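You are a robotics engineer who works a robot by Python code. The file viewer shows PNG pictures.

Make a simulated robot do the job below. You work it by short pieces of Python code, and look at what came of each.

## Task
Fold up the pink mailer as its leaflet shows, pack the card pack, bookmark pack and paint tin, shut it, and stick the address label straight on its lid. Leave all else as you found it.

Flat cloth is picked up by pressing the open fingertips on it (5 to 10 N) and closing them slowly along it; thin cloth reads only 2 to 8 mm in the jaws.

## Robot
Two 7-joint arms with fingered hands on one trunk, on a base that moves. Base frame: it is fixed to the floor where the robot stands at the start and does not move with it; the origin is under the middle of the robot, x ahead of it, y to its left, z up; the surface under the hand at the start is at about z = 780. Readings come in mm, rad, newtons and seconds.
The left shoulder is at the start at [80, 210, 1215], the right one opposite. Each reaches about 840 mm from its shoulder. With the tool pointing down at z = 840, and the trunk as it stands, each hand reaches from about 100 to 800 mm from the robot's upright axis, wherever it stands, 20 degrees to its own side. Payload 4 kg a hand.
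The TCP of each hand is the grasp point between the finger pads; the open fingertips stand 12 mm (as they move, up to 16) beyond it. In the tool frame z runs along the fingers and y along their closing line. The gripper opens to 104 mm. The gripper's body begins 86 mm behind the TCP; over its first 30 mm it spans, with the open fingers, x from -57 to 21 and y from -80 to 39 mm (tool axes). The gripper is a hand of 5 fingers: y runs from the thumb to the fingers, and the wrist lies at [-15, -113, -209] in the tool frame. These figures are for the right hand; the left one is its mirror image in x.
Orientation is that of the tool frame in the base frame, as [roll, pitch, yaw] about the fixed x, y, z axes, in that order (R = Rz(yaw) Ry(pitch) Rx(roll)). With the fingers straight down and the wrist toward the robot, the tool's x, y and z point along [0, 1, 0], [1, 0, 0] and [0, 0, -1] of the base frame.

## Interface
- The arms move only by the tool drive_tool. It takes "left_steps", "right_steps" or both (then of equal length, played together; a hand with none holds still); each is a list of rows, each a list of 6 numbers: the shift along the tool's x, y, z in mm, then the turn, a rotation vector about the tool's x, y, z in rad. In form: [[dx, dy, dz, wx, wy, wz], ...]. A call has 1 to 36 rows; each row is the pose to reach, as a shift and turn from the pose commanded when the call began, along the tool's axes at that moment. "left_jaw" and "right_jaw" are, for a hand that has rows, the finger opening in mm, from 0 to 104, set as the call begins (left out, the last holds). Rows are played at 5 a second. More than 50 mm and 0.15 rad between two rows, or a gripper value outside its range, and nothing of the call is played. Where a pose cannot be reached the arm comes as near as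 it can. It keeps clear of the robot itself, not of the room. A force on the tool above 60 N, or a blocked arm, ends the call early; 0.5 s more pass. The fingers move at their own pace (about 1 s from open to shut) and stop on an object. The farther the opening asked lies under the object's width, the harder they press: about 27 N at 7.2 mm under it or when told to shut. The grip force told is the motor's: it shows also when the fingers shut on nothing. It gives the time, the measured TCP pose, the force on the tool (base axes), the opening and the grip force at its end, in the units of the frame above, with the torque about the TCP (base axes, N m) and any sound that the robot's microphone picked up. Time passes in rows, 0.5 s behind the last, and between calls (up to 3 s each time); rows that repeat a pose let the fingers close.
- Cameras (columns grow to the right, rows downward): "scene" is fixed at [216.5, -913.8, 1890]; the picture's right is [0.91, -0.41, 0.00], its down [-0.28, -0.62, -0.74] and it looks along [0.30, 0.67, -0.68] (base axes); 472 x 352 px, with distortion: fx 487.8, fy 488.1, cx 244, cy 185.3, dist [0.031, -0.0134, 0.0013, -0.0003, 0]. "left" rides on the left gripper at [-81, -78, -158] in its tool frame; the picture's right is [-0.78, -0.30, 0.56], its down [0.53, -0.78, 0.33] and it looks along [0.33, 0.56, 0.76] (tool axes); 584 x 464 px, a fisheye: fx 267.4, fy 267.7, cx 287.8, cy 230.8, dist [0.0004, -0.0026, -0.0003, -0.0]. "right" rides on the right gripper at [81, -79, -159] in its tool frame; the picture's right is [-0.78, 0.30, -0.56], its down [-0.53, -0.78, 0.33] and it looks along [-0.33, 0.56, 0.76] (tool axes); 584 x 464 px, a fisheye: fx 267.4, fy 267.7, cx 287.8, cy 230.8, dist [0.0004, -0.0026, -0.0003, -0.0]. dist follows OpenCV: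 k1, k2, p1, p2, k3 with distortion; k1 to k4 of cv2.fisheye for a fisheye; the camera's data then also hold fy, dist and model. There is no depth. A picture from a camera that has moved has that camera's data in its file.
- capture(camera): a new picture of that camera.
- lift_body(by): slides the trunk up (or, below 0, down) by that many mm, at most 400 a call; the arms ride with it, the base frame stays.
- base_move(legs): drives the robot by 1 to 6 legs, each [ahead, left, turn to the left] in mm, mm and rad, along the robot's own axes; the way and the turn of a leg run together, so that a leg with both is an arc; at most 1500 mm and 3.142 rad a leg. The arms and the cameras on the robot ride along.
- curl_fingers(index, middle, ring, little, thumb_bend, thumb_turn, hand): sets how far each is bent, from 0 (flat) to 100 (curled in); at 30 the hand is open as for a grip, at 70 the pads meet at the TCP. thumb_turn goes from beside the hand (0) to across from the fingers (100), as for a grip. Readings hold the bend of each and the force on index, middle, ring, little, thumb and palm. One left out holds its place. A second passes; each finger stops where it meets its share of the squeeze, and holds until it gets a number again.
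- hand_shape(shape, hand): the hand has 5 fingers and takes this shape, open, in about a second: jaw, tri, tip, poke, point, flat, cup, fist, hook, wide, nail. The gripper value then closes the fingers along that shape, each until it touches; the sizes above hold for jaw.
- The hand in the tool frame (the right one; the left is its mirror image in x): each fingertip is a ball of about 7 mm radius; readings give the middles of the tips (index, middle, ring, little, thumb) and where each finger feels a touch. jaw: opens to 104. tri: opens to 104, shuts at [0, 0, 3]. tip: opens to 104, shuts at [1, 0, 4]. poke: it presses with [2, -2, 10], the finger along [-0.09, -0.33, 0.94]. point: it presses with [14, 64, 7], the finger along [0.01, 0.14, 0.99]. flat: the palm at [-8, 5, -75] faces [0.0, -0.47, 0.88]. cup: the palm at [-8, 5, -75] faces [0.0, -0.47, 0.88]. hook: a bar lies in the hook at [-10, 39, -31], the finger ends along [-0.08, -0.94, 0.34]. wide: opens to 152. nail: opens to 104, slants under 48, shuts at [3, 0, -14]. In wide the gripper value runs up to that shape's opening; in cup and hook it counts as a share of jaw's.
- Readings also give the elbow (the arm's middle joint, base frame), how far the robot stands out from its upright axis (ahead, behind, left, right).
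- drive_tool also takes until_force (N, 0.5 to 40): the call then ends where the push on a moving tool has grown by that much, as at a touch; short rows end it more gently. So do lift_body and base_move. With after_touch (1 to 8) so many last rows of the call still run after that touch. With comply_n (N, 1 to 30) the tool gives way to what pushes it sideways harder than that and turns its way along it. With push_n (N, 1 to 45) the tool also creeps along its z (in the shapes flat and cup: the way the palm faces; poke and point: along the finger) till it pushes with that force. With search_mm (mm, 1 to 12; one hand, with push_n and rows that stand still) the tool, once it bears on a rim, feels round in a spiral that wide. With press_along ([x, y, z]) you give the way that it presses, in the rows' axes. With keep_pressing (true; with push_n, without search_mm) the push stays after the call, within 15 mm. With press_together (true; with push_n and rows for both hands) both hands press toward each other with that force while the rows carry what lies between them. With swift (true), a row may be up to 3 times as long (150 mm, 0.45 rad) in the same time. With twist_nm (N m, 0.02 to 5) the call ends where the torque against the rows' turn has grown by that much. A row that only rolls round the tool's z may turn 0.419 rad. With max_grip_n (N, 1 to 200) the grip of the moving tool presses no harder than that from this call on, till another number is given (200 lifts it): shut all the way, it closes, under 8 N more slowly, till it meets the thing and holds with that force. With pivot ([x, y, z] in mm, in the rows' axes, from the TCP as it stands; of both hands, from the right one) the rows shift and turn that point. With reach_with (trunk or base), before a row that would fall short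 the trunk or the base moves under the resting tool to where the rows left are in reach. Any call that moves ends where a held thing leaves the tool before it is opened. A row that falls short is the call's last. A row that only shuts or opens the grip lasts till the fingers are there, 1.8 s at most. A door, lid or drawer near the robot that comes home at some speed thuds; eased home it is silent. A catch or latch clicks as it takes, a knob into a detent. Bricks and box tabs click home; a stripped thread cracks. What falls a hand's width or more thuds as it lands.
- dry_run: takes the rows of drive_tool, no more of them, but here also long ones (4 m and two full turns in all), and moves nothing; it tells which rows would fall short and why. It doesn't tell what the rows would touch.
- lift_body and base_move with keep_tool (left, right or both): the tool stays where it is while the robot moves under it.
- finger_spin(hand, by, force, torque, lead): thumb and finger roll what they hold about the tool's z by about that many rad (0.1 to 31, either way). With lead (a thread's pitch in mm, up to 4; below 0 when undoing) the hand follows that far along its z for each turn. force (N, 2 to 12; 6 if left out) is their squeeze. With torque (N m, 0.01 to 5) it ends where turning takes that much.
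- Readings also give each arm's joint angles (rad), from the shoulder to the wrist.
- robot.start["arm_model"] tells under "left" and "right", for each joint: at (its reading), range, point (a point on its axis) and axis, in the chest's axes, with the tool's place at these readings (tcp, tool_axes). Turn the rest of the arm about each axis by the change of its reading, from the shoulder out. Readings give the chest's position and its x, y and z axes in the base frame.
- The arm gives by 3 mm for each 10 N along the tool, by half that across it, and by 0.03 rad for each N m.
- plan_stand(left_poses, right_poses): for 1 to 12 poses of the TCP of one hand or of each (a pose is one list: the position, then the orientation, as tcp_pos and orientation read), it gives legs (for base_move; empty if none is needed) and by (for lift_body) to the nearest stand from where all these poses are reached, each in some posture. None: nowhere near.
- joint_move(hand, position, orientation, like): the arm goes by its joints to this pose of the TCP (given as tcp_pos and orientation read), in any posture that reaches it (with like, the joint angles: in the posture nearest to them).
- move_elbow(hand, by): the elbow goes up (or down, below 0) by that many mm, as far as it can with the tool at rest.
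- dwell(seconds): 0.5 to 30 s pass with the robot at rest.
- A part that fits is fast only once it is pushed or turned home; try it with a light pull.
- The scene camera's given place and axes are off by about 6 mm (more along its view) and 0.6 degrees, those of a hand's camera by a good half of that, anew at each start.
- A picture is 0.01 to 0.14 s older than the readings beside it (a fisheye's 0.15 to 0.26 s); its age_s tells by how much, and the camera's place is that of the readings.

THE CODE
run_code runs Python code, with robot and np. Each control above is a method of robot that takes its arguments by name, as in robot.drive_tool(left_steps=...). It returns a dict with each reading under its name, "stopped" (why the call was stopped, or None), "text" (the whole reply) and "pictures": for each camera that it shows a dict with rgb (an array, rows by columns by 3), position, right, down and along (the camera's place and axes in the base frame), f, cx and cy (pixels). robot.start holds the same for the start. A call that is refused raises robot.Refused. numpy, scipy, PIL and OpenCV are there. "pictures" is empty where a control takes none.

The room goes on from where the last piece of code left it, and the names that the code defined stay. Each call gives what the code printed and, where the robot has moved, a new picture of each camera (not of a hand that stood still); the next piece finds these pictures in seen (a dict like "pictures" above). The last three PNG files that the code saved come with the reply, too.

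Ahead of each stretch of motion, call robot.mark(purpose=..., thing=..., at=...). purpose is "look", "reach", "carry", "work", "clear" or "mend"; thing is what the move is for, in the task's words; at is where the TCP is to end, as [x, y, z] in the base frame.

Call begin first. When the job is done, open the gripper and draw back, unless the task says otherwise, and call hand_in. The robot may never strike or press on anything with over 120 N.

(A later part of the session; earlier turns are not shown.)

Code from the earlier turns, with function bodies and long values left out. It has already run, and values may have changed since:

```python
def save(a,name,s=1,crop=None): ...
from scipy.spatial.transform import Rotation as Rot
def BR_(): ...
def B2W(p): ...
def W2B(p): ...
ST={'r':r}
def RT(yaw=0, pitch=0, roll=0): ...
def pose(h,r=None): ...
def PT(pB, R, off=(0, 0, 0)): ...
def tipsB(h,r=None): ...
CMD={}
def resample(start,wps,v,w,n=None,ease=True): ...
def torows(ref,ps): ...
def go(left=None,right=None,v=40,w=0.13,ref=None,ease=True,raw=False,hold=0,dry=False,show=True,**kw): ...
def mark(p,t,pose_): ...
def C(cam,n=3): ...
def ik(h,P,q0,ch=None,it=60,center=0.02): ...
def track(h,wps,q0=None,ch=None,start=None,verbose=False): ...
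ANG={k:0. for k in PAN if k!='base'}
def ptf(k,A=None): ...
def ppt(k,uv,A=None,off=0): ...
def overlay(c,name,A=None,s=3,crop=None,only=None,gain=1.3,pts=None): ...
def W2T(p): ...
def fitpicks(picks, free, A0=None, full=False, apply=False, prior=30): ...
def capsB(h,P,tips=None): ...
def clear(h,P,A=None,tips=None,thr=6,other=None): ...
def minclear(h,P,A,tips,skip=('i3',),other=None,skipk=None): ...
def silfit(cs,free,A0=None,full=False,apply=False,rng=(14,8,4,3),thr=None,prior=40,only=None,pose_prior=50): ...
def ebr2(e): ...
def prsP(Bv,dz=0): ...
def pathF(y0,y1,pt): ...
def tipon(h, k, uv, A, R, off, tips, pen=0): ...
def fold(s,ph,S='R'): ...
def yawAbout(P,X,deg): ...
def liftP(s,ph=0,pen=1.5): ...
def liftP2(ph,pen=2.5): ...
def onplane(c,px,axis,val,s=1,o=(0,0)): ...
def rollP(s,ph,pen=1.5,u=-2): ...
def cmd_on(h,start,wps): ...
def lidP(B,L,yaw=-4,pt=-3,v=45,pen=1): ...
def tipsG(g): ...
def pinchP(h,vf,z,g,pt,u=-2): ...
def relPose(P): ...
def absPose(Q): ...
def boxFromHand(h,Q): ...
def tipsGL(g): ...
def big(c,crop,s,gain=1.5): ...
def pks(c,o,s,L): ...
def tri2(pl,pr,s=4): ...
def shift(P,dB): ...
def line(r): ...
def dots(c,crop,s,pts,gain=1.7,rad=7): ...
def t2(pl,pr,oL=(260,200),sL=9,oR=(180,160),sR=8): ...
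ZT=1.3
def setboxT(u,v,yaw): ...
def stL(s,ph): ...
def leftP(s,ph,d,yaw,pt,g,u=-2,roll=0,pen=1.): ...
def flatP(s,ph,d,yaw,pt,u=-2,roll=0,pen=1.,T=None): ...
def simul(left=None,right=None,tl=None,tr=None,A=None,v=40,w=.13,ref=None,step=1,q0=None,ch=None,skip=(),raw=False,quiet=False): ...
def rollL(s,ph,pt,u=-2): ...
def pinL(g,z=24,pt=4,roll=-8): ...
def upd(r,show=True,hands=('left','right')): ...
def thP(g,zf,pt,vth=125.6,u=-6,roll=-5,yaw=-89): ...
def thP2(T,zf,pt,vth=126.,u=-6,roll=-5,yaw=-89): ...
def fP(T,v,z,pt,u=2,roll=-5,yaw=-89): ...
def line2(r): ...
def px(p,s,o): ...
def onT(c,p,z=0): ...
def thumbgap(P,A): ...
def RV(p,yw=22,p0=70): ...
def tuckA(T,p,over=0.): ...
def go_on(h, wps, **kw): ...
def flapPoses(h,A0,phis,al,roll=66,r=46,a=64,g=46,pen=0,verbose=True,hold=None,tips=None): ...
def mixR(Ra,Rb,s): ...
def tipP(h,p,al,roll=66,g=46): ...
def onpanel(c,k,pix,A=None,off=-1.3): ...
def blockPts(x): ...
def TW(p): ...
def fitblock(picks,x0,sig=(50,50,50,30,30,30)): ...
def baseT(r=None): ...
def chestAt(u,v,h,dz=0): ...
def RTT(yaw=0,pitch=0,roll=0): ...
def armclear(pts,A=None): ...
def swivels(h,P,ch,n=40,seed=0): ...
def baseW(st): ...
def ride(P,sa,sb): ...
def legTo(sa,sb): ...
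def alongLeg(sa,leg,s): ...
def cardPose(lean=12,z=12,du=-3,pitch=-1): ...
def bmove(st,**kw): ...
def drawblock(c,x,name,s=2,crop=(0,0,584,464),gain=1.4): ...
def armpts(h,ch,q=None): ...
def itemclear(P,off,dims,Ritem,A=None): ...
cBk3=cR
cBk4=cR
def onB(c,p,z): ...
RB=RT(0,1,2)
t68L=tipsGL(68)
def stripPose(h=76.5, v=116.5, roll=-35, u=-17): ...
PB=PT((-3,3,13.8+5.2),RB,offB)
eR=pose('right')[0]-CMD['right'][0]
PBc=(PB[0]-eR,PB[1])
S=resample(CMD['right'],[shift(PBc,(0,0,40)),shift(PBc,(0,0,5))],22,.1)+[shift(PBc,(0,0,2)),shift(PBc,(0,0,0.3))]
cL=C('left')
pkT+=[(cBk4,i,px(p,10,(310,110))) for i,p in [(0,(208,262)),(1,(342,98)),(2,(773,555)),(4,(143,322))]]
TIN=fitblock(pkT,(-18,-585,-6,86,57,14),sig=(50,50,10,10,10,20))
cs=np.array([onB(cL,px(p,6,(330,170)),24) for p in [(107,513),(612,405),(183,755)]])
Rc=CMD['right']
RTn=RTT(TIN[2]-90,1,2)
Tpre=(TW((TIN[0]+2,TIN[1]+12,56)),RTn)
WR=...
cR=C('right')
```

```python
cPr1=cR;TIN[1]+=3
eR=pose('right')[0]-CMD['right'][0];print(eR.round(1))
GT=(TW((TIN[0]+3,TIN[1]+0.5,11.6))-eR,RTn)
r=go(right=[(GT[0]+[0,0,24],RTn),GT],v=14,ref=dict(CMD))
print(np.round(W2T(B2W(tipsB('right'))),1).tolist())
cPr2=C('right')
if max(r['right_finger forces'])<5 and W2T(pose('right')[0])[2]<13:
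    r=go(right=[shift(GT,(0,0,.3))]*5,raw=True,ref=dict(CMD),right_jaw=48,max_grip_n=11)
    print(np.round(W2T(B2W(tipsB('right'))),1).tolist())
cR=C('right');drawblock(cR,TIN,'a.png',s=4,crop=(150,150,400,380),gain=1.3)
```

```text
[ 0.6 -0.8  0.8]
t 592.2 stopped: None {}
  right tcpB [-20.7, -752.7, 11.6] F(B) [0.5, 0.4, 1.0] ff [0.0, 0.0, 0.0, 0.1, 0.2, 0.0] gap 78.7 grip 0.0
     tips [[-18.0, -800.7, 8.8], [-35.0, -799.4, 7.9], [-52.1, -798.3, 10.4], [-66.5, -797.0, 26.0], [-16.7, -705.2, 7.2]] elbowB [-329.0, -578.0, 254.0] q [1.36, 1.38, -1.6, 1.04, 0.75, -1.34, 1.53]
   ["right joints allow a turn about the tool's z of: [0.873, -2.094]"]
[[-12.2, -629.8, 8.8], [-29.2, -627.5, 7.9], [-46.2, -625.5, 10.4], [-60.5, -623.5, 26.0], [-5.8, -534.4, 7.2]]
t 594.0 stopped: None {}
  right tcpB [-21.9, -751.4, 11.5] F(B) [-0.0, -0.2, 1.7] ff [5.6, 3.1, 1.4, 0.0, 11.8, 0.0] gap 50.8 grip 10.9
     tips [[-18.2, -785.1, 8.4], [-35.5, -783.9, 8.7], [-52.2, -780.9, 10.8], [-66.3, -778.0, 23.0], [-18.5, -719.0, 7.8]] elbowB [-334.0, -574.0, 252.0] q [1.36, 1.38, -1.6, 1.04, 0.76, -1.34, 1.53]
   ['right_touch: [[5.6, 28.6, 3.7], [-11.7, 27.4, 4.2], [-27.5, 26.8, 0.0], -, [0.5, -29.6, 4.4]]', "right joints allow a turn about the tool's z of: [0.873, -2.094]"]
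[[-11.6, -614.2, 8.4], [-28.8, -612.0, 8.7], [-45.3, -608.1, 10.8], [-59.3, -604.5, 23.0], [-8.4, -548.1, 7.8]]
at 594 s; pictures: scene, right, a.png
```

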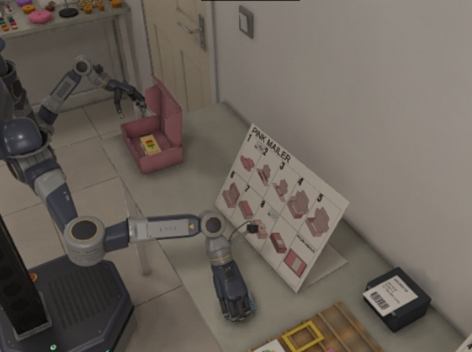

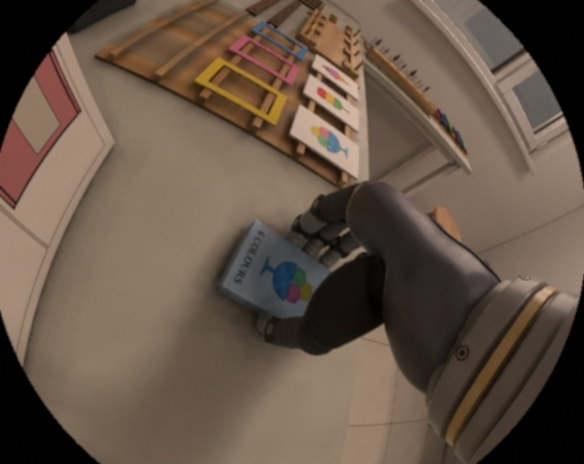

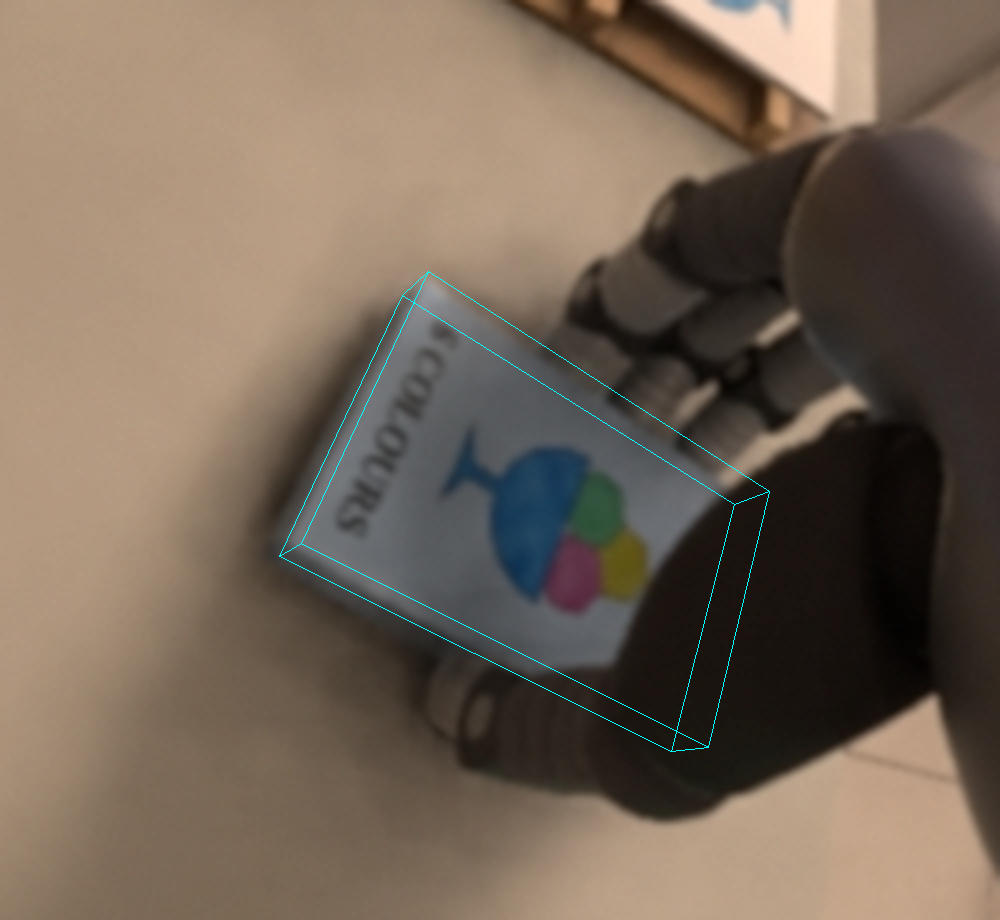

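```python
GgT=pose('right');offT=GgT[1].T@(TW((TIN[0]+.5,TIN[1]+1.5,0.2+6))-GgT[0]);print(offT.round(1))
RiT=GgT[1].T@Rot.from_euler('z',TIN[2]+5.81,degrees=True).as_matrix()
PTn=PT((-2,4,24.3+6),RB,offT);print(W2B(PTn[0]).round(1),clear('right',PTn,ANG,tipsG(66),thr=10))
Rc=CMD['right'];PTc=shift(PTn,(-1,-0.5,0.8))
WR=[(Rc[0]+[0,0,14],Rc[1]),(TW((-18,-530,80)),mixR(Rc[1],RB,.04)),(TW((-18,-260,118)),mixR(Rc[1],RB,.45)),PT((-58,-140,118),mixR(Rc[1],RB,.97)),PT((-50,-45,114),RB),shift(PTc,(-4,-2,66))]
S=[(Rc[0]+[0,0,5],Rc[1])]+resample((Rc[0]+[0,0,5],Rc[1]),WR,44,.13);S+=resample(S[-1],[shift(PTc,(0,0,35)),shift(PTc,(0,0,4))],22,.1,ease=False)+[shift(PTc,(0,0,1.5)),shift(PTc,(0,0,0.3))]
tr=np.array(ST['r']['right_fingertips'])
q,out=simul(right=S,tr=tr,A=ANG,raw=True,ref=dict(CMD),quiet=True)
print([minclear('right',P,ANG,tr,other=capsB('left',pose('left'))) for P in S[-12:]],[itemclear(P,offT,(86,57,12),RiT) for P in S[-12:]])
mark('carry','paint tin',PTn)
r=go(right=S,raw=True,ref=dict(CMD))
cL=C('left');save(big(cL,(330,170,500,330),6,1.8),'a.png')
```

```text
[-2.3  0.7  5.2]
[-2.7  6.1 35.6] {'B:m1': 8, 'B:m2': 9, 'L:m1': 8, 'L:m2': 9}
[(90, 'sR:t3'), (59, 'sR:t3'), (32, 'fR:i1'), (15, 'fR:m1'), (28, 'fR:l1'), (32, 'F:t3'), (22, 'hand'), (20, 'L:m1'), (16, 'L:m1'), (13, 'L:m1'), (13, 'L:m1'), (13, 'L:m1')] [60.9, 36.8, 34.4, 32.7, 34.1, 36.5, 45.1, 41.6, 42.9, 27.7, 25.2, 24.0]
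t 600.3 stopped: None {}
  right tcpB [-1.8, 7.2, 37.4] F(B) [0.2, 0.1, 0.6] ff [5.0, 2.1, 1.0, 0.0, 8.2, 0.0] gap 50.5 grip 8.7
     tips [[31.5, 13.6, 34.3], [31.0, -4.6, 33.2], [30.9, -19.2, 36.3], [28.2, -34.9, 49.1], [-34.4, 8.0, 33.7]] elbowB [-91.0, -315.0, 272.0] q [0.08, 1.43, -1.67, 1.61, 0.76, -1.49, 1.67]
   ['right_touch: [[6.7, 27.9, 4.1], [-10.8, 27.5, 3.6], [-27.2, 26.4, 0.1], -, [0.6, -27.9, 3.0]]', "right joints allow a turn about the tool's z of: [2.094, -3.491]"]
at 600 s; pictures: scene, right, a.png
```

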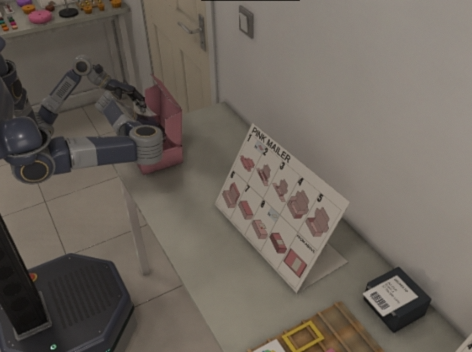

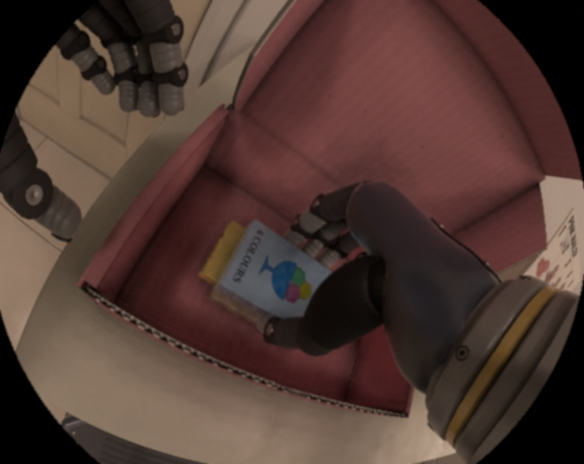

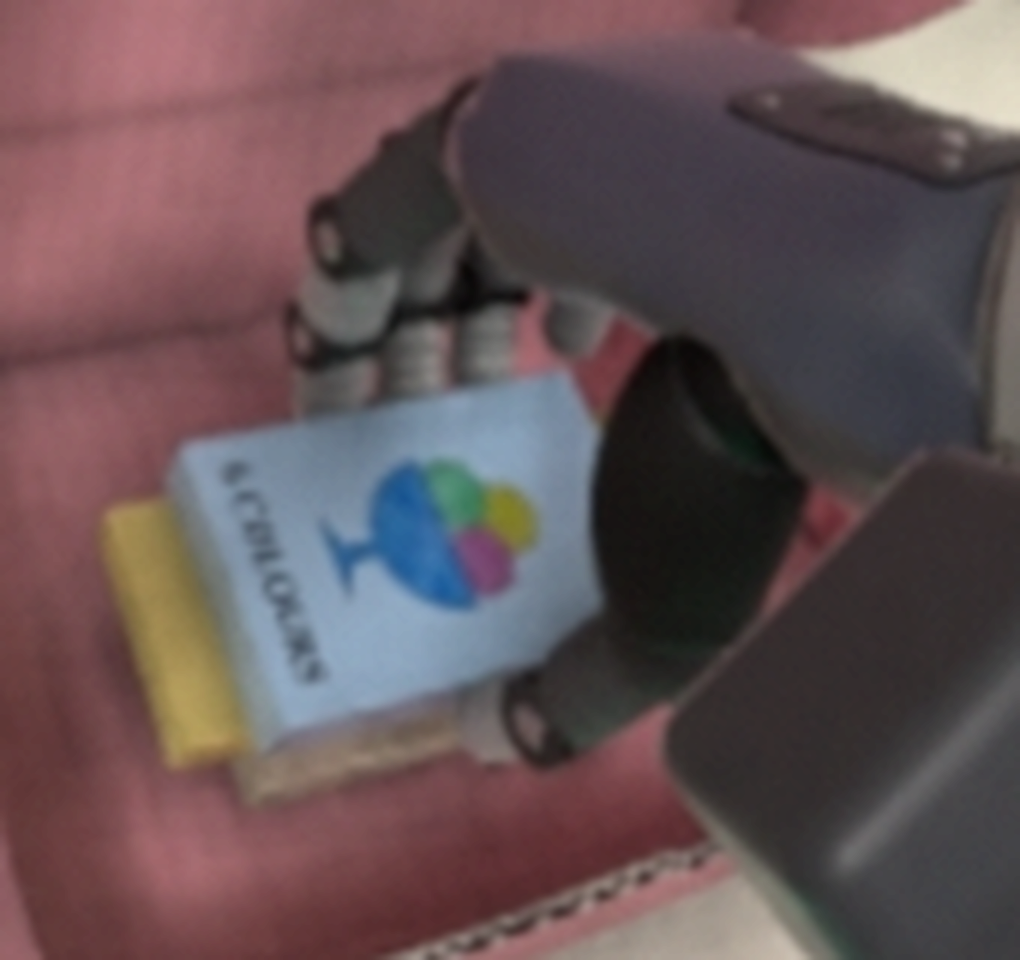

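```python
Rc=CMD['right']
r=go(right=[shift(Rc,(0,0,-1.3))],raw=True,ref=dict(CMD),show=False);print(r['right_contact_force']);Rc=CMD['right']
mark('clear','paint tin',shift(Rc,(-12,0,70)))
r=go(right=[Rc,shift(Rc,(0,0,2)),shift(Rc,(-1,0,14)),shift(Rc,(-3,0,42)),shift(Rc,(-12,-3,68))],raw=True,ref=dict(CMD),right_jaw=66)
cR=C('right',5);cL=C('left',5);save(big(cL,(270,0,540,380),3.4,1.8),'a.png');save(big(cR,(70,0,400,430),3,1.7),'b.png')
```

```text
[-1.3, 0.4, 1.2]
t 603.0 stopped: None {}
  right tcpB [-14.6, 2.3, 103.8] F(B) [0.2, -0.3, -0.2] ff [0.0, 0.1, 0.0, 0.0, 0.1, 0.1] gap 65.9 grip 0.1
     tips [[25.3, 9.0, 100.2], [25.7, -9.3, 100.2], [25.6, -24.9, 103.4], [27.1, -40.5, 116.1], [-56.3, 2.3, 100.4]] elbowB [-89.0, -317.0, 306.0] q [0.09, 1.58, -1.55, 1.68, 0.91, -1.61, 1.64]
   ["right joints allow a turn about the tool's z of: [2.094, -3.316]"]
at 603 s; pictures: scene, right, a.png, b.png
```

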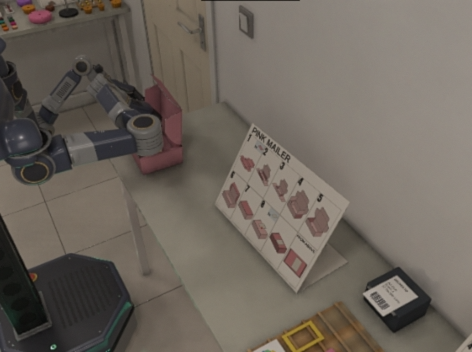

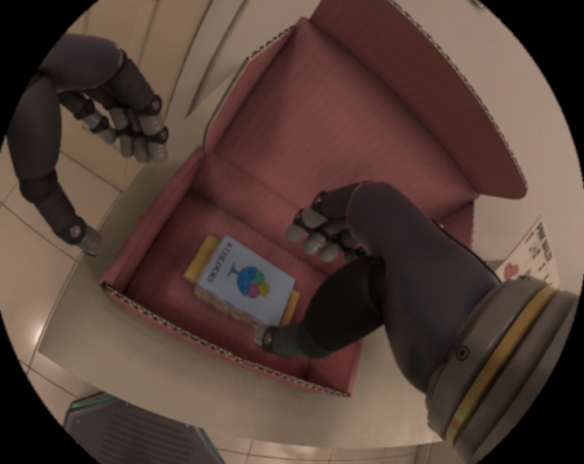

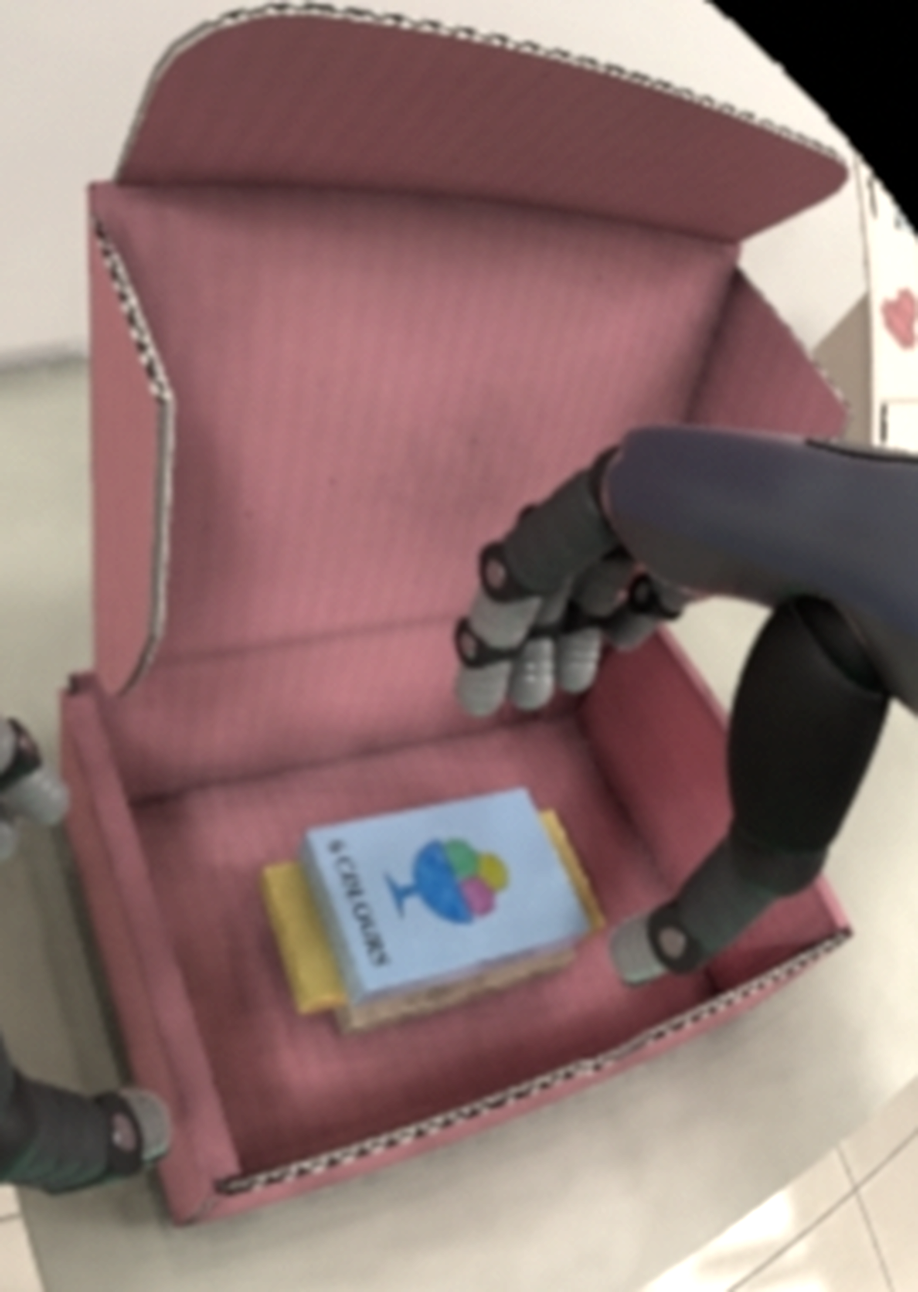

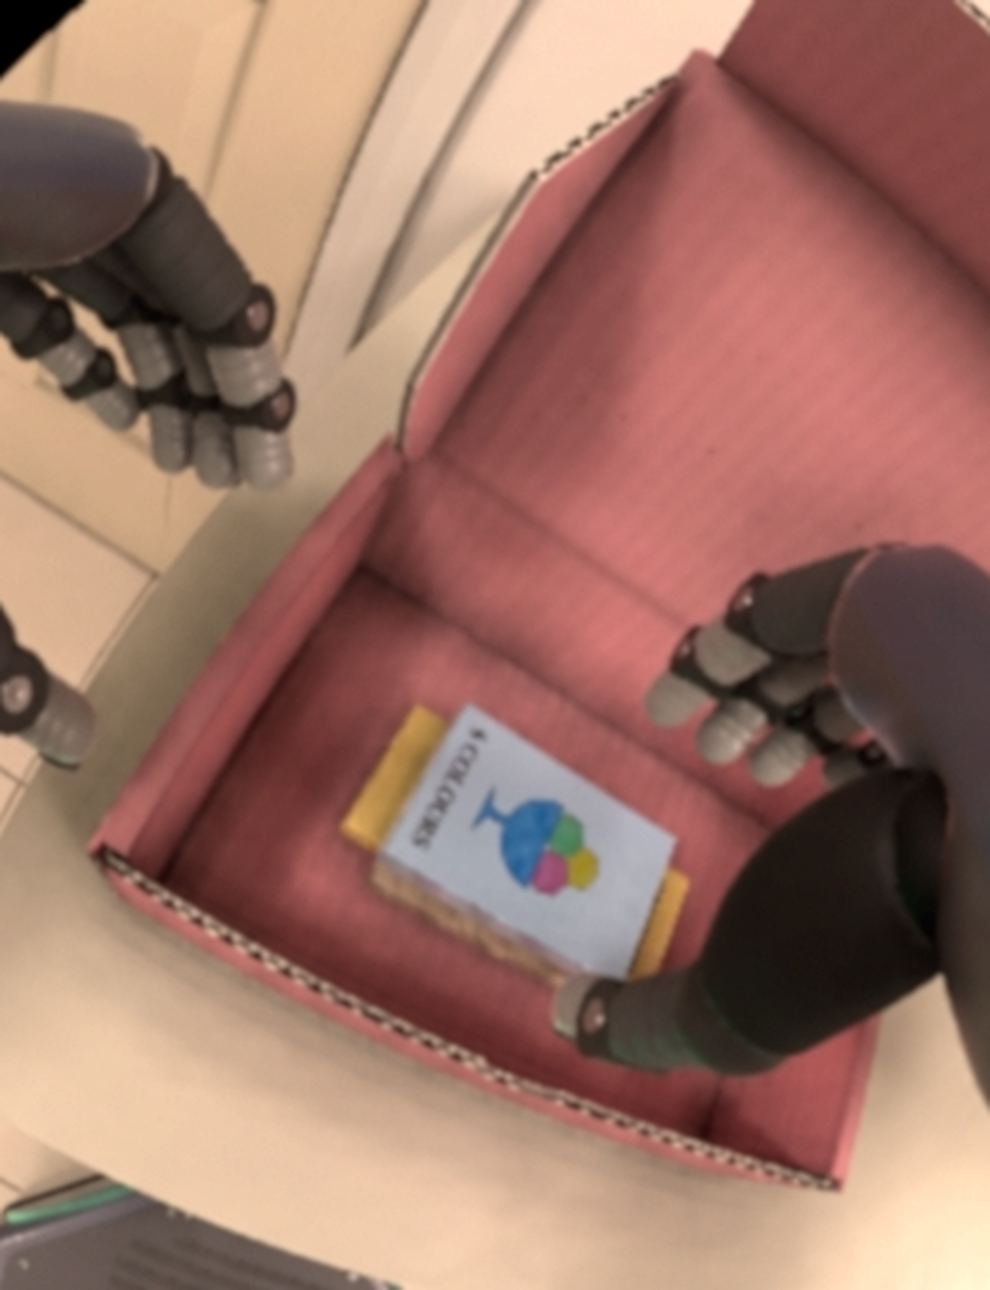

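```python
pkl=pks(cL,(270,0),3.4,[('L',(287.7,104.5),(91,186)),('L',(287.7,-104.5),(742,243)),('fL',(258,164),(165,395)),('fL',(202,164),(157,638)),('fR',(258,-164),(851,408)),('B',(142.7,112.5),(74,680)),('F',(-141.4,112.5),(222,1186)),('F',(-141.4,-112.5),(845,935)),('base',(-75,117),(178,1222))])
pkr=pks(cR,(70,0),3,[('L',(287.7,104.5),(698,51)),('fL',(258,164),(538,175)),('fL',(202,164),(412,385)),('F',(-141.4,112.5),(104,853)),('F',(-141.4,-112.5),(833,1185)),('sL',(74.6,183.5),(388,435))])+pks(cR,(0,0),1,[('L',(287.7,-104.5),(479,196))])
print('left only');fitpicks(pkl,['L','B','fL','fR'],prior=15)
print('right only');fitpicks(pkr,['L','B','fL'],prior=15)
print('both full');fitpicks(pkl+pkr,['L','B','fL','fR','F'],prior=15,full=True)
fitpicks(pkl+pkr,['L','B','fL','fR'],prior=15,apply=True)
print('tri', [t2(a,b,(270,0),3.4,(70,0),3) for a,b in [((91,186),(698,51)),((165,395),(538,175)),((157,638),(412,385)),((222,1186),(104,853)),((845,935),(833,1185)),((62,695),(388,435))]])
for T_ in (42,46,50): overlay(cL,'T%d.png'%T_,{**ANG,'T':T_},s=4,crop=(270,0,540,130),only=['T','L'])
```

```text
left only
pose [ 0.4 -1.4 -0.4] {'L': np.float64(-8.3), 'B': np.float64(89.9), 'fL': np.float64(87.4), 'fR': np.float64(92.6)} res [[0.4, -4.2], [-0.0, -0.9], [0.2, -0.8], [-0.2, 1.4], [-0.0, 0.5], [-0.1, 0.0], [0.4, -0.3], [-0.1, -0.3], [-1.8, 1.1]]
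right only
pose [ 0.8 -1.6 -0.5] {'L': np.float64(-3.2), 'B': np.float64(85.6), 'fL': np.float64(88.2)} res [[2.1, -1.8], [0.1, -0.1], [-0.7, 1.6], [0.1, 0.1], [-1.2, 0.3], [1.0, -0.0], [0.0, -2.9]]
both full
pose [ 0.5 -1.9 -0.6 -0.3 -0.1  0.6] {'L': np.float64(-8.3), 'B': np.float64(89.9), 'fL': np.float64(88.1), 'fR': np.float64(90.2), 'F': np.float64(89.4)} res [[0.1, -3.4], [-1.2, -0.8], [0.3, -1.9], [0.3, -0.1], [0.0, 0.0], [0.2, -0.2], [0.2, -1.1], [0.5, -0.2], [-1.9, 0.4], [0.5, 0.1], [-1.4, 0.7], [-3.0, 3.8], [-0.1, -0.1], [-1.0, 1.0], [1.3, 0.5], [-0.6, -1.1]]
pose [ 0.6 -1.6 -0.5] {'L': np.float64(-8.6), 'B': np.float64(89.9), 'fL': np.float64(88.0), 'fR': np.float64(91.8)} res [[0.4, -4.6], [-0.4, -1.1], [0.9, -2.4], [0.6, 0.0], [0.1, -0.1], [0.1, -0.4], [0.3, -0.9], [-0.0, -0.3], [-2.0, 0.7], [1.0, -1.2], [-1.6, -0.3], [-3.6, 3.4], [-0.1, 0.2], [-1.3, 0.5], [0.9, 0.1], [0.3, -1.0]]
tri [(array([ 95.5, 104.8, 210.8]), [array([ 0.4, -1.5]), array([-1.5,  1. ])]), (array([ 34.9, 106.4, 191.1]), [array([ 0.2, -1.6]), array([-1.5,  1.2])]), (array([ 26.7, 106.5, 137.6]), [array([ 0.1, -2.1]), array([-1.8,  1.7])]), (array([-74.6, 112.7,  67.6]), [array([-0.1, -0.5]), array([-0.4,  0.4])]), (array([ -74.2, -112.6,   68.9]), [array([ 0.3, -0.7]), array([-0.7,  0.4])]), (array([ 71.7, 116.8,  69. ]), [array([ 0.1, -1.6]), array([-1.3,  1.2])])]
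at 603 s; pictures: T42.png, T46.png, T50.png
```

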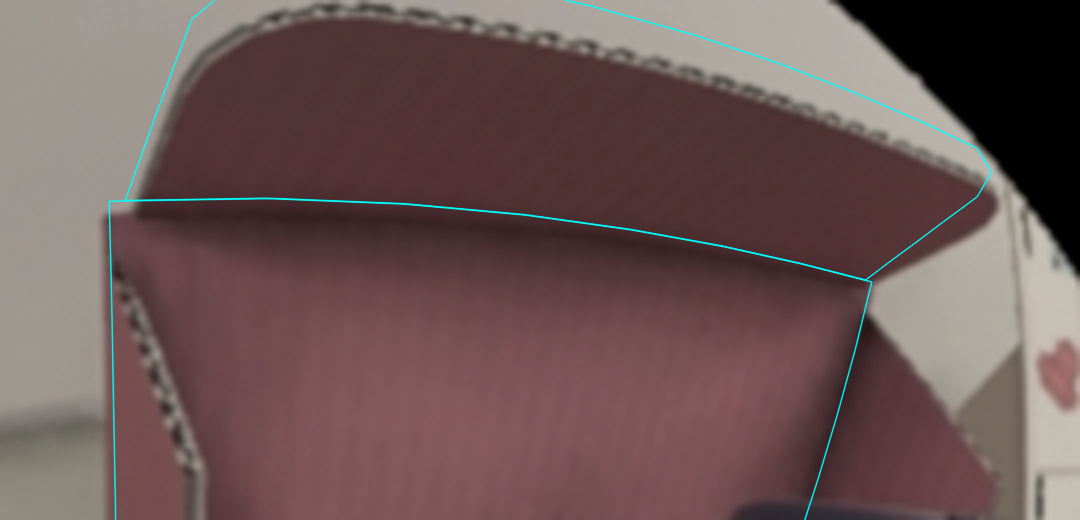

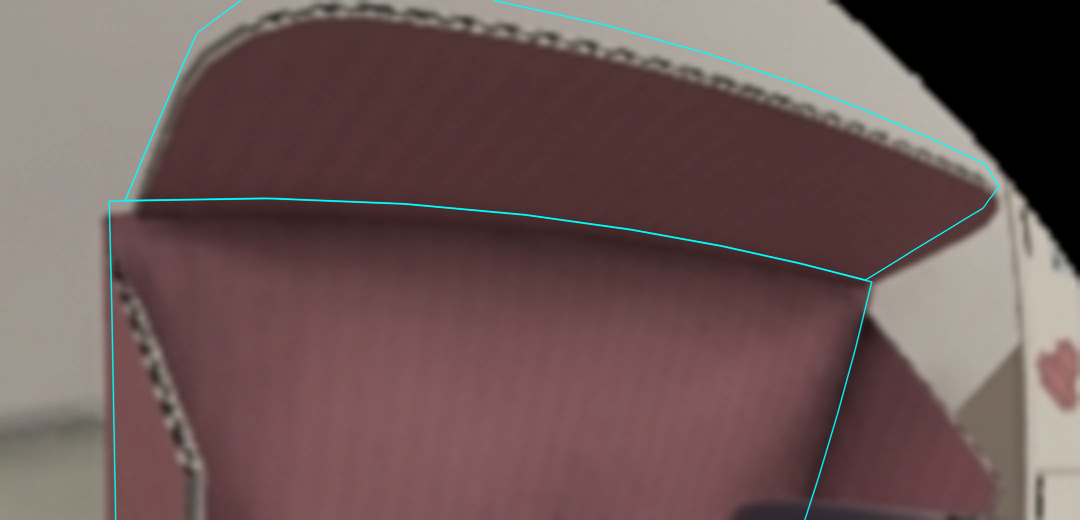

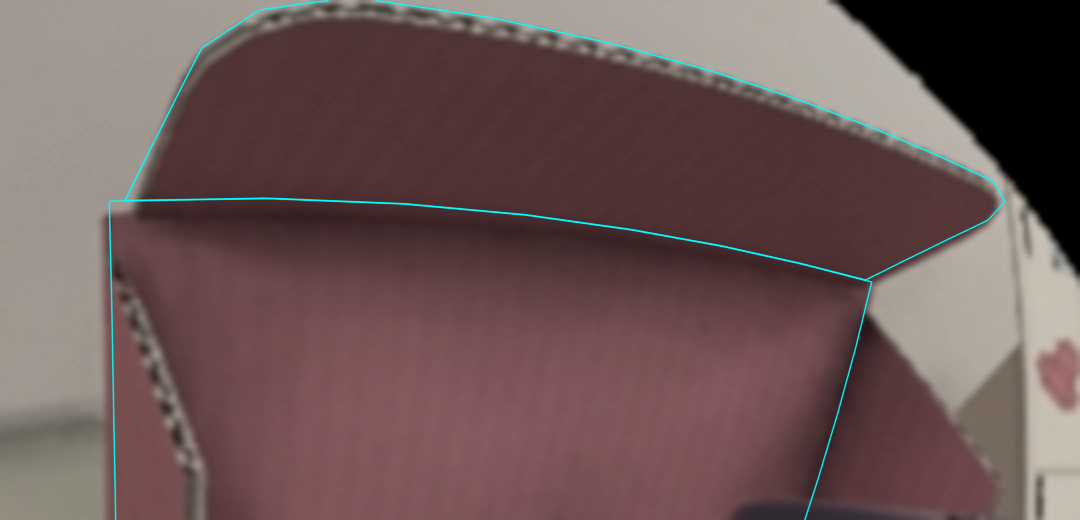

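```python
ANG.update({'T':50,'fR':90.5})
def RZ(p,yw=12,roll=0): return BR_()@Rot.from_euler('y',-p,degrees=True).as_matrix()@BR_().T@RT(yw,0,roll)
GJ=42;tg=tipsG(GJ)
def thumbPose(L,T,b,p,v=-4,pen=1.2):
    A={**ANG,'L':L,'T':T};return PT(ppt('T',(287.0+b,v),A,off=-8.8+pen),RZ(p),tg[4]),A
def fingPose(L,c,p,v,pen=.5):
    A={**ANG,'L':L};return PT(ppt('L',(287.0-c,v),A,off=-8.3+pen),RZ(p),tg[0]),A
HS=stripPose(h=77,v=116);oth=capsB('left',HS,t68L)
seq=[(-8.5,50,50,30),(-8,65,48,30),(-6,80,46,30),(-2,93,44,30),(8,101,42,29),(22,104,40,28),(36,106,37.5,27),(50,108,35,26),(58,108,34,26),(64,108,33,26),(68,107,32,26)]
CL=[]
for L_,T_,b,p in seq:
    P,A=thumbPose(L_,T_,b,p);CL.append(P);tp=W2B(P[0]+tg@P[1].T);R_,t_=ptf('L',A);li=(tp[0]-t_)@R_
    print(L_,T_,'tcp',W2B(P[0]).round(),'th',tp[4].round(1),'idx c %.0f h %.1f'%(287.7-li[0],ZT-li[2]-8.3),'edge',ppt('T',(350,0),A).round(1)[[0,2]],clear('right',P,A,tg,thr=5,other=oth))
```

```text
-8.5 50 tcp [ 92.   2. 271.] th [ 69.4  -4.  255. ] idx c -70 h 2.1 edge [ 55.1 259.7] {'T:t2': -2, 'T:t3': -5}
-8 65 tcp [ 82.   2. 261.] th [ 59.6  -4.  245.4] idx c -59 h -4.4 edge [ 42.9 247.2] {'T:t2': -2, 'T:t3': -3}
-6 80 tcp [ 71.   2. 250.] th [ 48.6  -4.  233.7] idx c -46 h -6.9 edge [ 30.2 231.1] {'T:t2': 2, 'T:t3': -3}
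-2 93 tcp [ 59.   2. 238.] th [ 36.5  -4.  221.4] idx c -33 h -5.2 edge [ 17.7 213.6] {'T:t3': -3}
8 101 tcp [ 36.   2. 223.] th [ 13.2  -4.  207.1] idx c -18 h 0.8 edge [ -4.2 193.1] {'T:t3': -3}
22 104 tcp [  8.   2. 203.] th [-15.8  -4.  187.3] idx c -2 h 5.8 edge [-29.9 167.7] {'L:i3': 4, 'T:t3': -3}
36 106 tcp [-16.   2. 178.] th [-39.1  -4.  162.9] idx c 13 h 7.5 edge [-48.9 138.1] {'T:t3': -3}
50 108 tcp [-32.   2. 149.] th [-56.3  -4.  134.2] idx c 27 h 5.6 edge [-59.8 105.4] {'L:i3': 4, 'T:t3': -3}
58 108 tcp [-40.   2. 131.] th [-63.7  -4.  116.3] idx c 33 h 2.8 edge [-63.4  86.3] {'L:i3': 1, 'L:m3': 4, 'T:t3': -3}
64 108 tcp [-44.   2. 117.] th [-67.7  -4.  102.6] idx c 37 h 0.4 edge [-64.4  71.8] {'L:i3': -1, 'L:m3': 2, 'T:t3': -3}
68 107 tcp [-46.   2. 108.] th [-70.1  -4.   93.7] idx c 39 h -1.2 edge [-65.3  62.2] {'L:i3': -3, 'L:m3': 0, 'L:r3': 5, 'T:t3': -3}
at 603 s; pictures: none, as the robot has not moved
```

```python
seq=[(-8.5,50,50,32),(-8,65,48,32),(-6,80,46,32),(-2,93,44,31),(8,101,42,30),(22,104,40,29),(36,106,37.5,28),(50,108,35,28),(58,108,34,28),(64,108,33,28),(68,107,32,28)]
CL=[thumbPose(*s)[0] for s in seq]
Rc=CMD['right'];Cpre=shift(CL[0],(3,0,11))
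WR=[PT((-34,0,165),mixR(Rc[1],Cpre[1],.4)),PT((-18,0,262),mixR(Rc[1],Cpre[1],.9)),PT((40,2,296),Cpre[1]),PT((82,2,294),Cpre[1]),Cpre]
eL=pose('left')[0]-CMD['left'][0];print((eL@BR_()).round(1))
HSc=(HS[0]-eL,HS[1]);WL=[shift(HSc,(0,2,7)),shift(HSc,(0,0,1.5))]
SR=resample(Rc,WR,36,.12);SL=resample(CMD['left'],WL,6,.1);SL+=[SL[-1]]*(len(SR)-len(SL))
q,out=simul(left=SL,right=SR,tl=t68L,tr=tipsG(50),A=ANG,raw=True,ref=dict(CMD))
qq=q['right']
for P in CL:
    qq,ep,er,mg,pts=ik('right',P,qq,it=30);print(np.round(qq,2),round(ep,1),round(mg,2),pts[3].round(),pts[5].round())
print(go(left=SL,right=SR+CL,raw=True,ref=dict(CMD),dry=True)['text'][:10] if False else '')
d=robot.dry_run(right_steps=torows(Rc,SR+CL));print(d['text'][:200])
```

```text
[1.4 0.6 0.4]
 0 | l [-19, 134, 90] (15, 'rL:t3') ik 0 mg 0.48 elb [-354, 277, 49] | r [-21, 3, 118] (25, 'hand') ik 0 mg 0.38 elb [-87, -315, 319]
 1 | l [-19, 129, 88] (10, 'rL:t3') ik 0 mg 0.51 elb [-357, 282, 52] | r [-29, 1, 147] (37, 'hand') ik 0 mg 0.34 elb [-89, -312, 342]
 2 | l [-19, 124, 86] (6, 'rL:t3') ik 0 mg 0.54 elb [-359, 286, 54] | r [-32, 0, 177] (44, 'T:m1') ik 0 mg 0.29 elb [-92, -309, 362]
 3 | l [-19, 121, 82] (2, 'rL:t3') ik 0 mg 0.56 elb [-362, 289, 55] | r [-27, 0, 209] (31, 'T:m1') ik 0 mg 0.27 elb [-95, -310, 376]
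 4 | l [-19, 120, 79] (-1, 'rL:t3') ik 0 mg 0.58 elb [-365, 292, 56] | r [-21, 0, 241] (29, 'T:m2') ik 0 mg 0.24 elb [-98, -312, 385]
 5 | l [-19, 120, 79] (-1, 'rL:t3') ik 0 mg 0.60 elb [-366, 296, 59] | r [-8, 0, 268] (31, 'T:m3') ik 0 mg 0.25 elb [-98, -316, 385]
 6 | l [-19, 120, 79] (-1, 'rL:t3') ik 0 mg 0.61 elb [-367, 300, 61] | r [20, 1, 284] (29, 'T:i3') ik 0 mg 0.30 elb [-96, -323, 374]
 7 | l [-19, 120, 79] (-1, 'rL:t3') ik 0 mg 0.62 elb [-368, 303, 64] | r [50, 2, 296] (28, 'T:t3') ik 0 mg 0.36 elb [-93, -326, 361]
 8 | l [-19, 120, 79] (-1, 'rL:t3') ik 0 mg 0.63 elb [-369, 307, 66] | r [82, 2, 294] (6, 'T:t3') ik 0 mg 0.44 elb [-91, -327, 343]
 9 | l [-19, 120, 79] (-1, 'rL:t3') ik 0 mg 0.63 elb [-370, 309, 68] | r [95, 2, 283] (1, 'T:t3') ik 0 mg 0.47 elb [-89, -327, 328]
[ 0.12  1.6  -1.28  1.62  0.44 -1.56  1.14] 0.0 0.44 [ -88. -324.  308.] [-111.  -37.  392.]
[ 0.12  1.57 -1.28  1.66  0.41 -1.59  1.15] 0.0 0.41 [ -88. -323.  298.] [-121.  -37.  383.]
[ 0.12  1.54 -1.3   1.7   0.38 -1.62  1.18] 0.0 0.39 [ -88. -323.  291.] [-132.  -37.  371.]
[ 0.12  1.53 -1.33  1.74  0.39 -1.64  1.22] 0.0 0.36 [ -88. -323.  289.] [-141.  -37.  362.]
[ 0.11  1.54 -1.38  1.8   0.41 -1.69  1.3 ] 0.0 0.31 [ -88. -322.  293.] [-162.  -37.  350.]
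[ 0.1   1.57 -1.46  1.88  0.45 -1.74  1.42] 0.0 0.26 [ -87. -318.  301.] [-188.  -37.  334.]
[ 0.07  1.58 -1.55  1.93  0.47 -1.77  1.54] 0.0 0.24 [ -87. -311.  308.] [-209.  -37.  312.]
[ 0.04  1.56 -1.65  1.97  0.43 -1.79  1.65] 0.0 0.21 [ -86. -302.  302.] [-226.  -37.  284.]
[ 0.03  1.53 -1.7   1.97  0.39 -1.8   1.69] 0.0 0.2 [ -86. -297.  294.] [-234.  -37.  266.]
[ 0.02  1.48 -1.73  1.97  0.35 -1.81  1.71] 0.0 0.19 [ -87. -295.  282.] [-238.  -37.  252.]
[ 0.02  1.44 -1.74  1.97  0.31 -1.82  1.7 ] 0.0 0.19 [ -88. -294.  270.] [-240.  -37.  243.]

every row is in reach
right fingertips at the last pose, as now bent (base frame): [[478.0, 545.0, 904.0], [483.0, 526.0, 906.0], [484.0, 512.0, 911.0], [483.0, 497.0, 925.0], [410.0, 519.0, 869.0]]
at 603 s; pictures: scene
```

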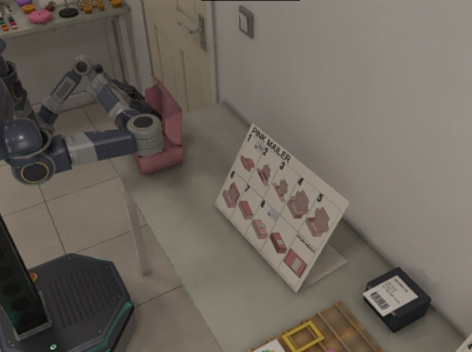

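```python
def RZ(p,yw=24,roll=0): return BR_()@Rot.from_euler('y',-p,degrees=True).as_matrix()@BR_().T@RT(yw,0,roll)
GJ=46;tg=tipsG(GJ)
CL=[]
for s in seq:
    P,A=thumbPose(*s,v=-8);CL.append(P);tp=W2B(P[0]+tg@P[1].T);R_,t_=ptf('L',A);li=(tp[0]-t_)@R_
    print(s,'idx c %.0f h %.1f'%(287.7-li[0],ZT-li[2]-8.3),clear('right',P,A,tg,thr=4,other=oth))
Cpre=shift(CL[0],(3,0,11))
WR=[PT((-34,0,165),mixR(Rc[1],Cpre[1],.4)),PT((-18,0,262),mixR(Rc[1],Cpre[1],.9)),PT((40,2,298),Cpre[1]),PT((80,3,297),Cpre[1]),Cpre]
SR=resample(Rc,WR,34,.12);SL=resample(CMD['left'],WL,6,.1);SL+=[SL[-1]]*(len(SR)-len(SL))
print([minclear('right',P,ANG,tipsG(50),other=oth) for P in SR],track('right',SR+CL)[:2])
mark('reach','pink mailer lid',Cpre)
r=go(left=SL,right=SR,raw=True,ref=dict(CMD),right_jaw=GJ,max_grip_n=200)
cL=C('left');cR=C('right')
overlay(cL,'a.png',s=2);overlay(cR,'b.png',s=2)
```

```text
(-8.5, 50, 50, 32) idx c -71 h 0.1 {'T:t2': -2, 'T:t3': -5}
(-8, 65, 48, 32) idx c -60 h -6.4 {'T:t2': -2, 'T:t3': -3}
(-6, 80, 46, 32) idx c -47 h -8.9 {'T:t2': 2, 'T:t3': -3}
(-2, 93, 44, 31) idx c -33 h -6.6 {'T:t3': -3}
(8, 101, 42, 30) idx c -18 h -0.6 {'T:t3': -3}
(22, 104, 40, 29) idx c -3 h 4.6 {'L:i3': 3, 'T:t3': -3}
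(36, 106, 37.5, 28) idx c 12 h 6.6 {'T:t3': -3}
(50, 108, 35, 28) idx c 25 h 5.4 {'L:i3': 4, 'T:t3': -3}
(58, 108, 34, 28) idx c 31 h 2.9 {'L:i3': 1, 'T:t3': -3}
(64, 108, 33, 28) idx c 35 h 0.7 {'L:i3': -1, 'T:t3': -3}
(68, 107, 32, 28) idx c 37 h -0.8 {'L:i3': -2, 'L:m3': 3, 'T:t3': -3}
[(16, 'hand'), (37, 'hand'), (46, 'T:r1'), (31, 'T:r1'), (28, 'T:r2'), (32, 'T:m3'), (29, 'T:i3'), (28, 'T:t3'), (8, 'T:t3'), (3, 'T:t3')] (np.float64(0.0), np.float64(0.32))
t 605.4 stopped: None {}
  left tcpB [-18.5, 120.2, 79.3] F(B) [1.1, 1.7, 3.5] ff [0.0, 0.1, 0.0, 0.0, 3.6, 0.0] gap 67.7 grip 0.0
     tips [[23.3, 116.0, 78.1], [21.0, 130.3, 67.8], [21.2, 144.8, 62.4], [20.7, 165.7, 63.2], [-58.7, 116.0, 77.9]] elbowB [-359.0, 254.0, 44.0] q [0.98, 0.52, -0.8, 1.94, 0.91, -1.52, 0.45]
  right tcpB [94.2, 3.2, 282.5] F(B) [0.3, -0.0, 0.2] ff [0.1, 0.0, 0.0, 0.0, 0.0, 0.0] gap 43.6 grip 0.0
     tips [[117.1, 20.7, 292.3], [123.5, 5.6, 296.1], [127.1, -9.4, 301.9], [128.6, -21.1, 317.9], [72.0, -10.1, 265.8]] elbowB [-101.0, -357.0, 375.0] q [0.23, 1.81, -1.43, 1.64, 0.7, -1.31, 1.08]
   ['left_touch: [-, -, -, -, [4.1, -44.9, 11.3]]', "left joints allow a turn about the tool's z of: [3.316, -2.967]", "right joints allow a turn about the tool's z of: [1.571, -2.618]"]
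at 605 s; pictures: scene, right, left, a.png, b.png
```

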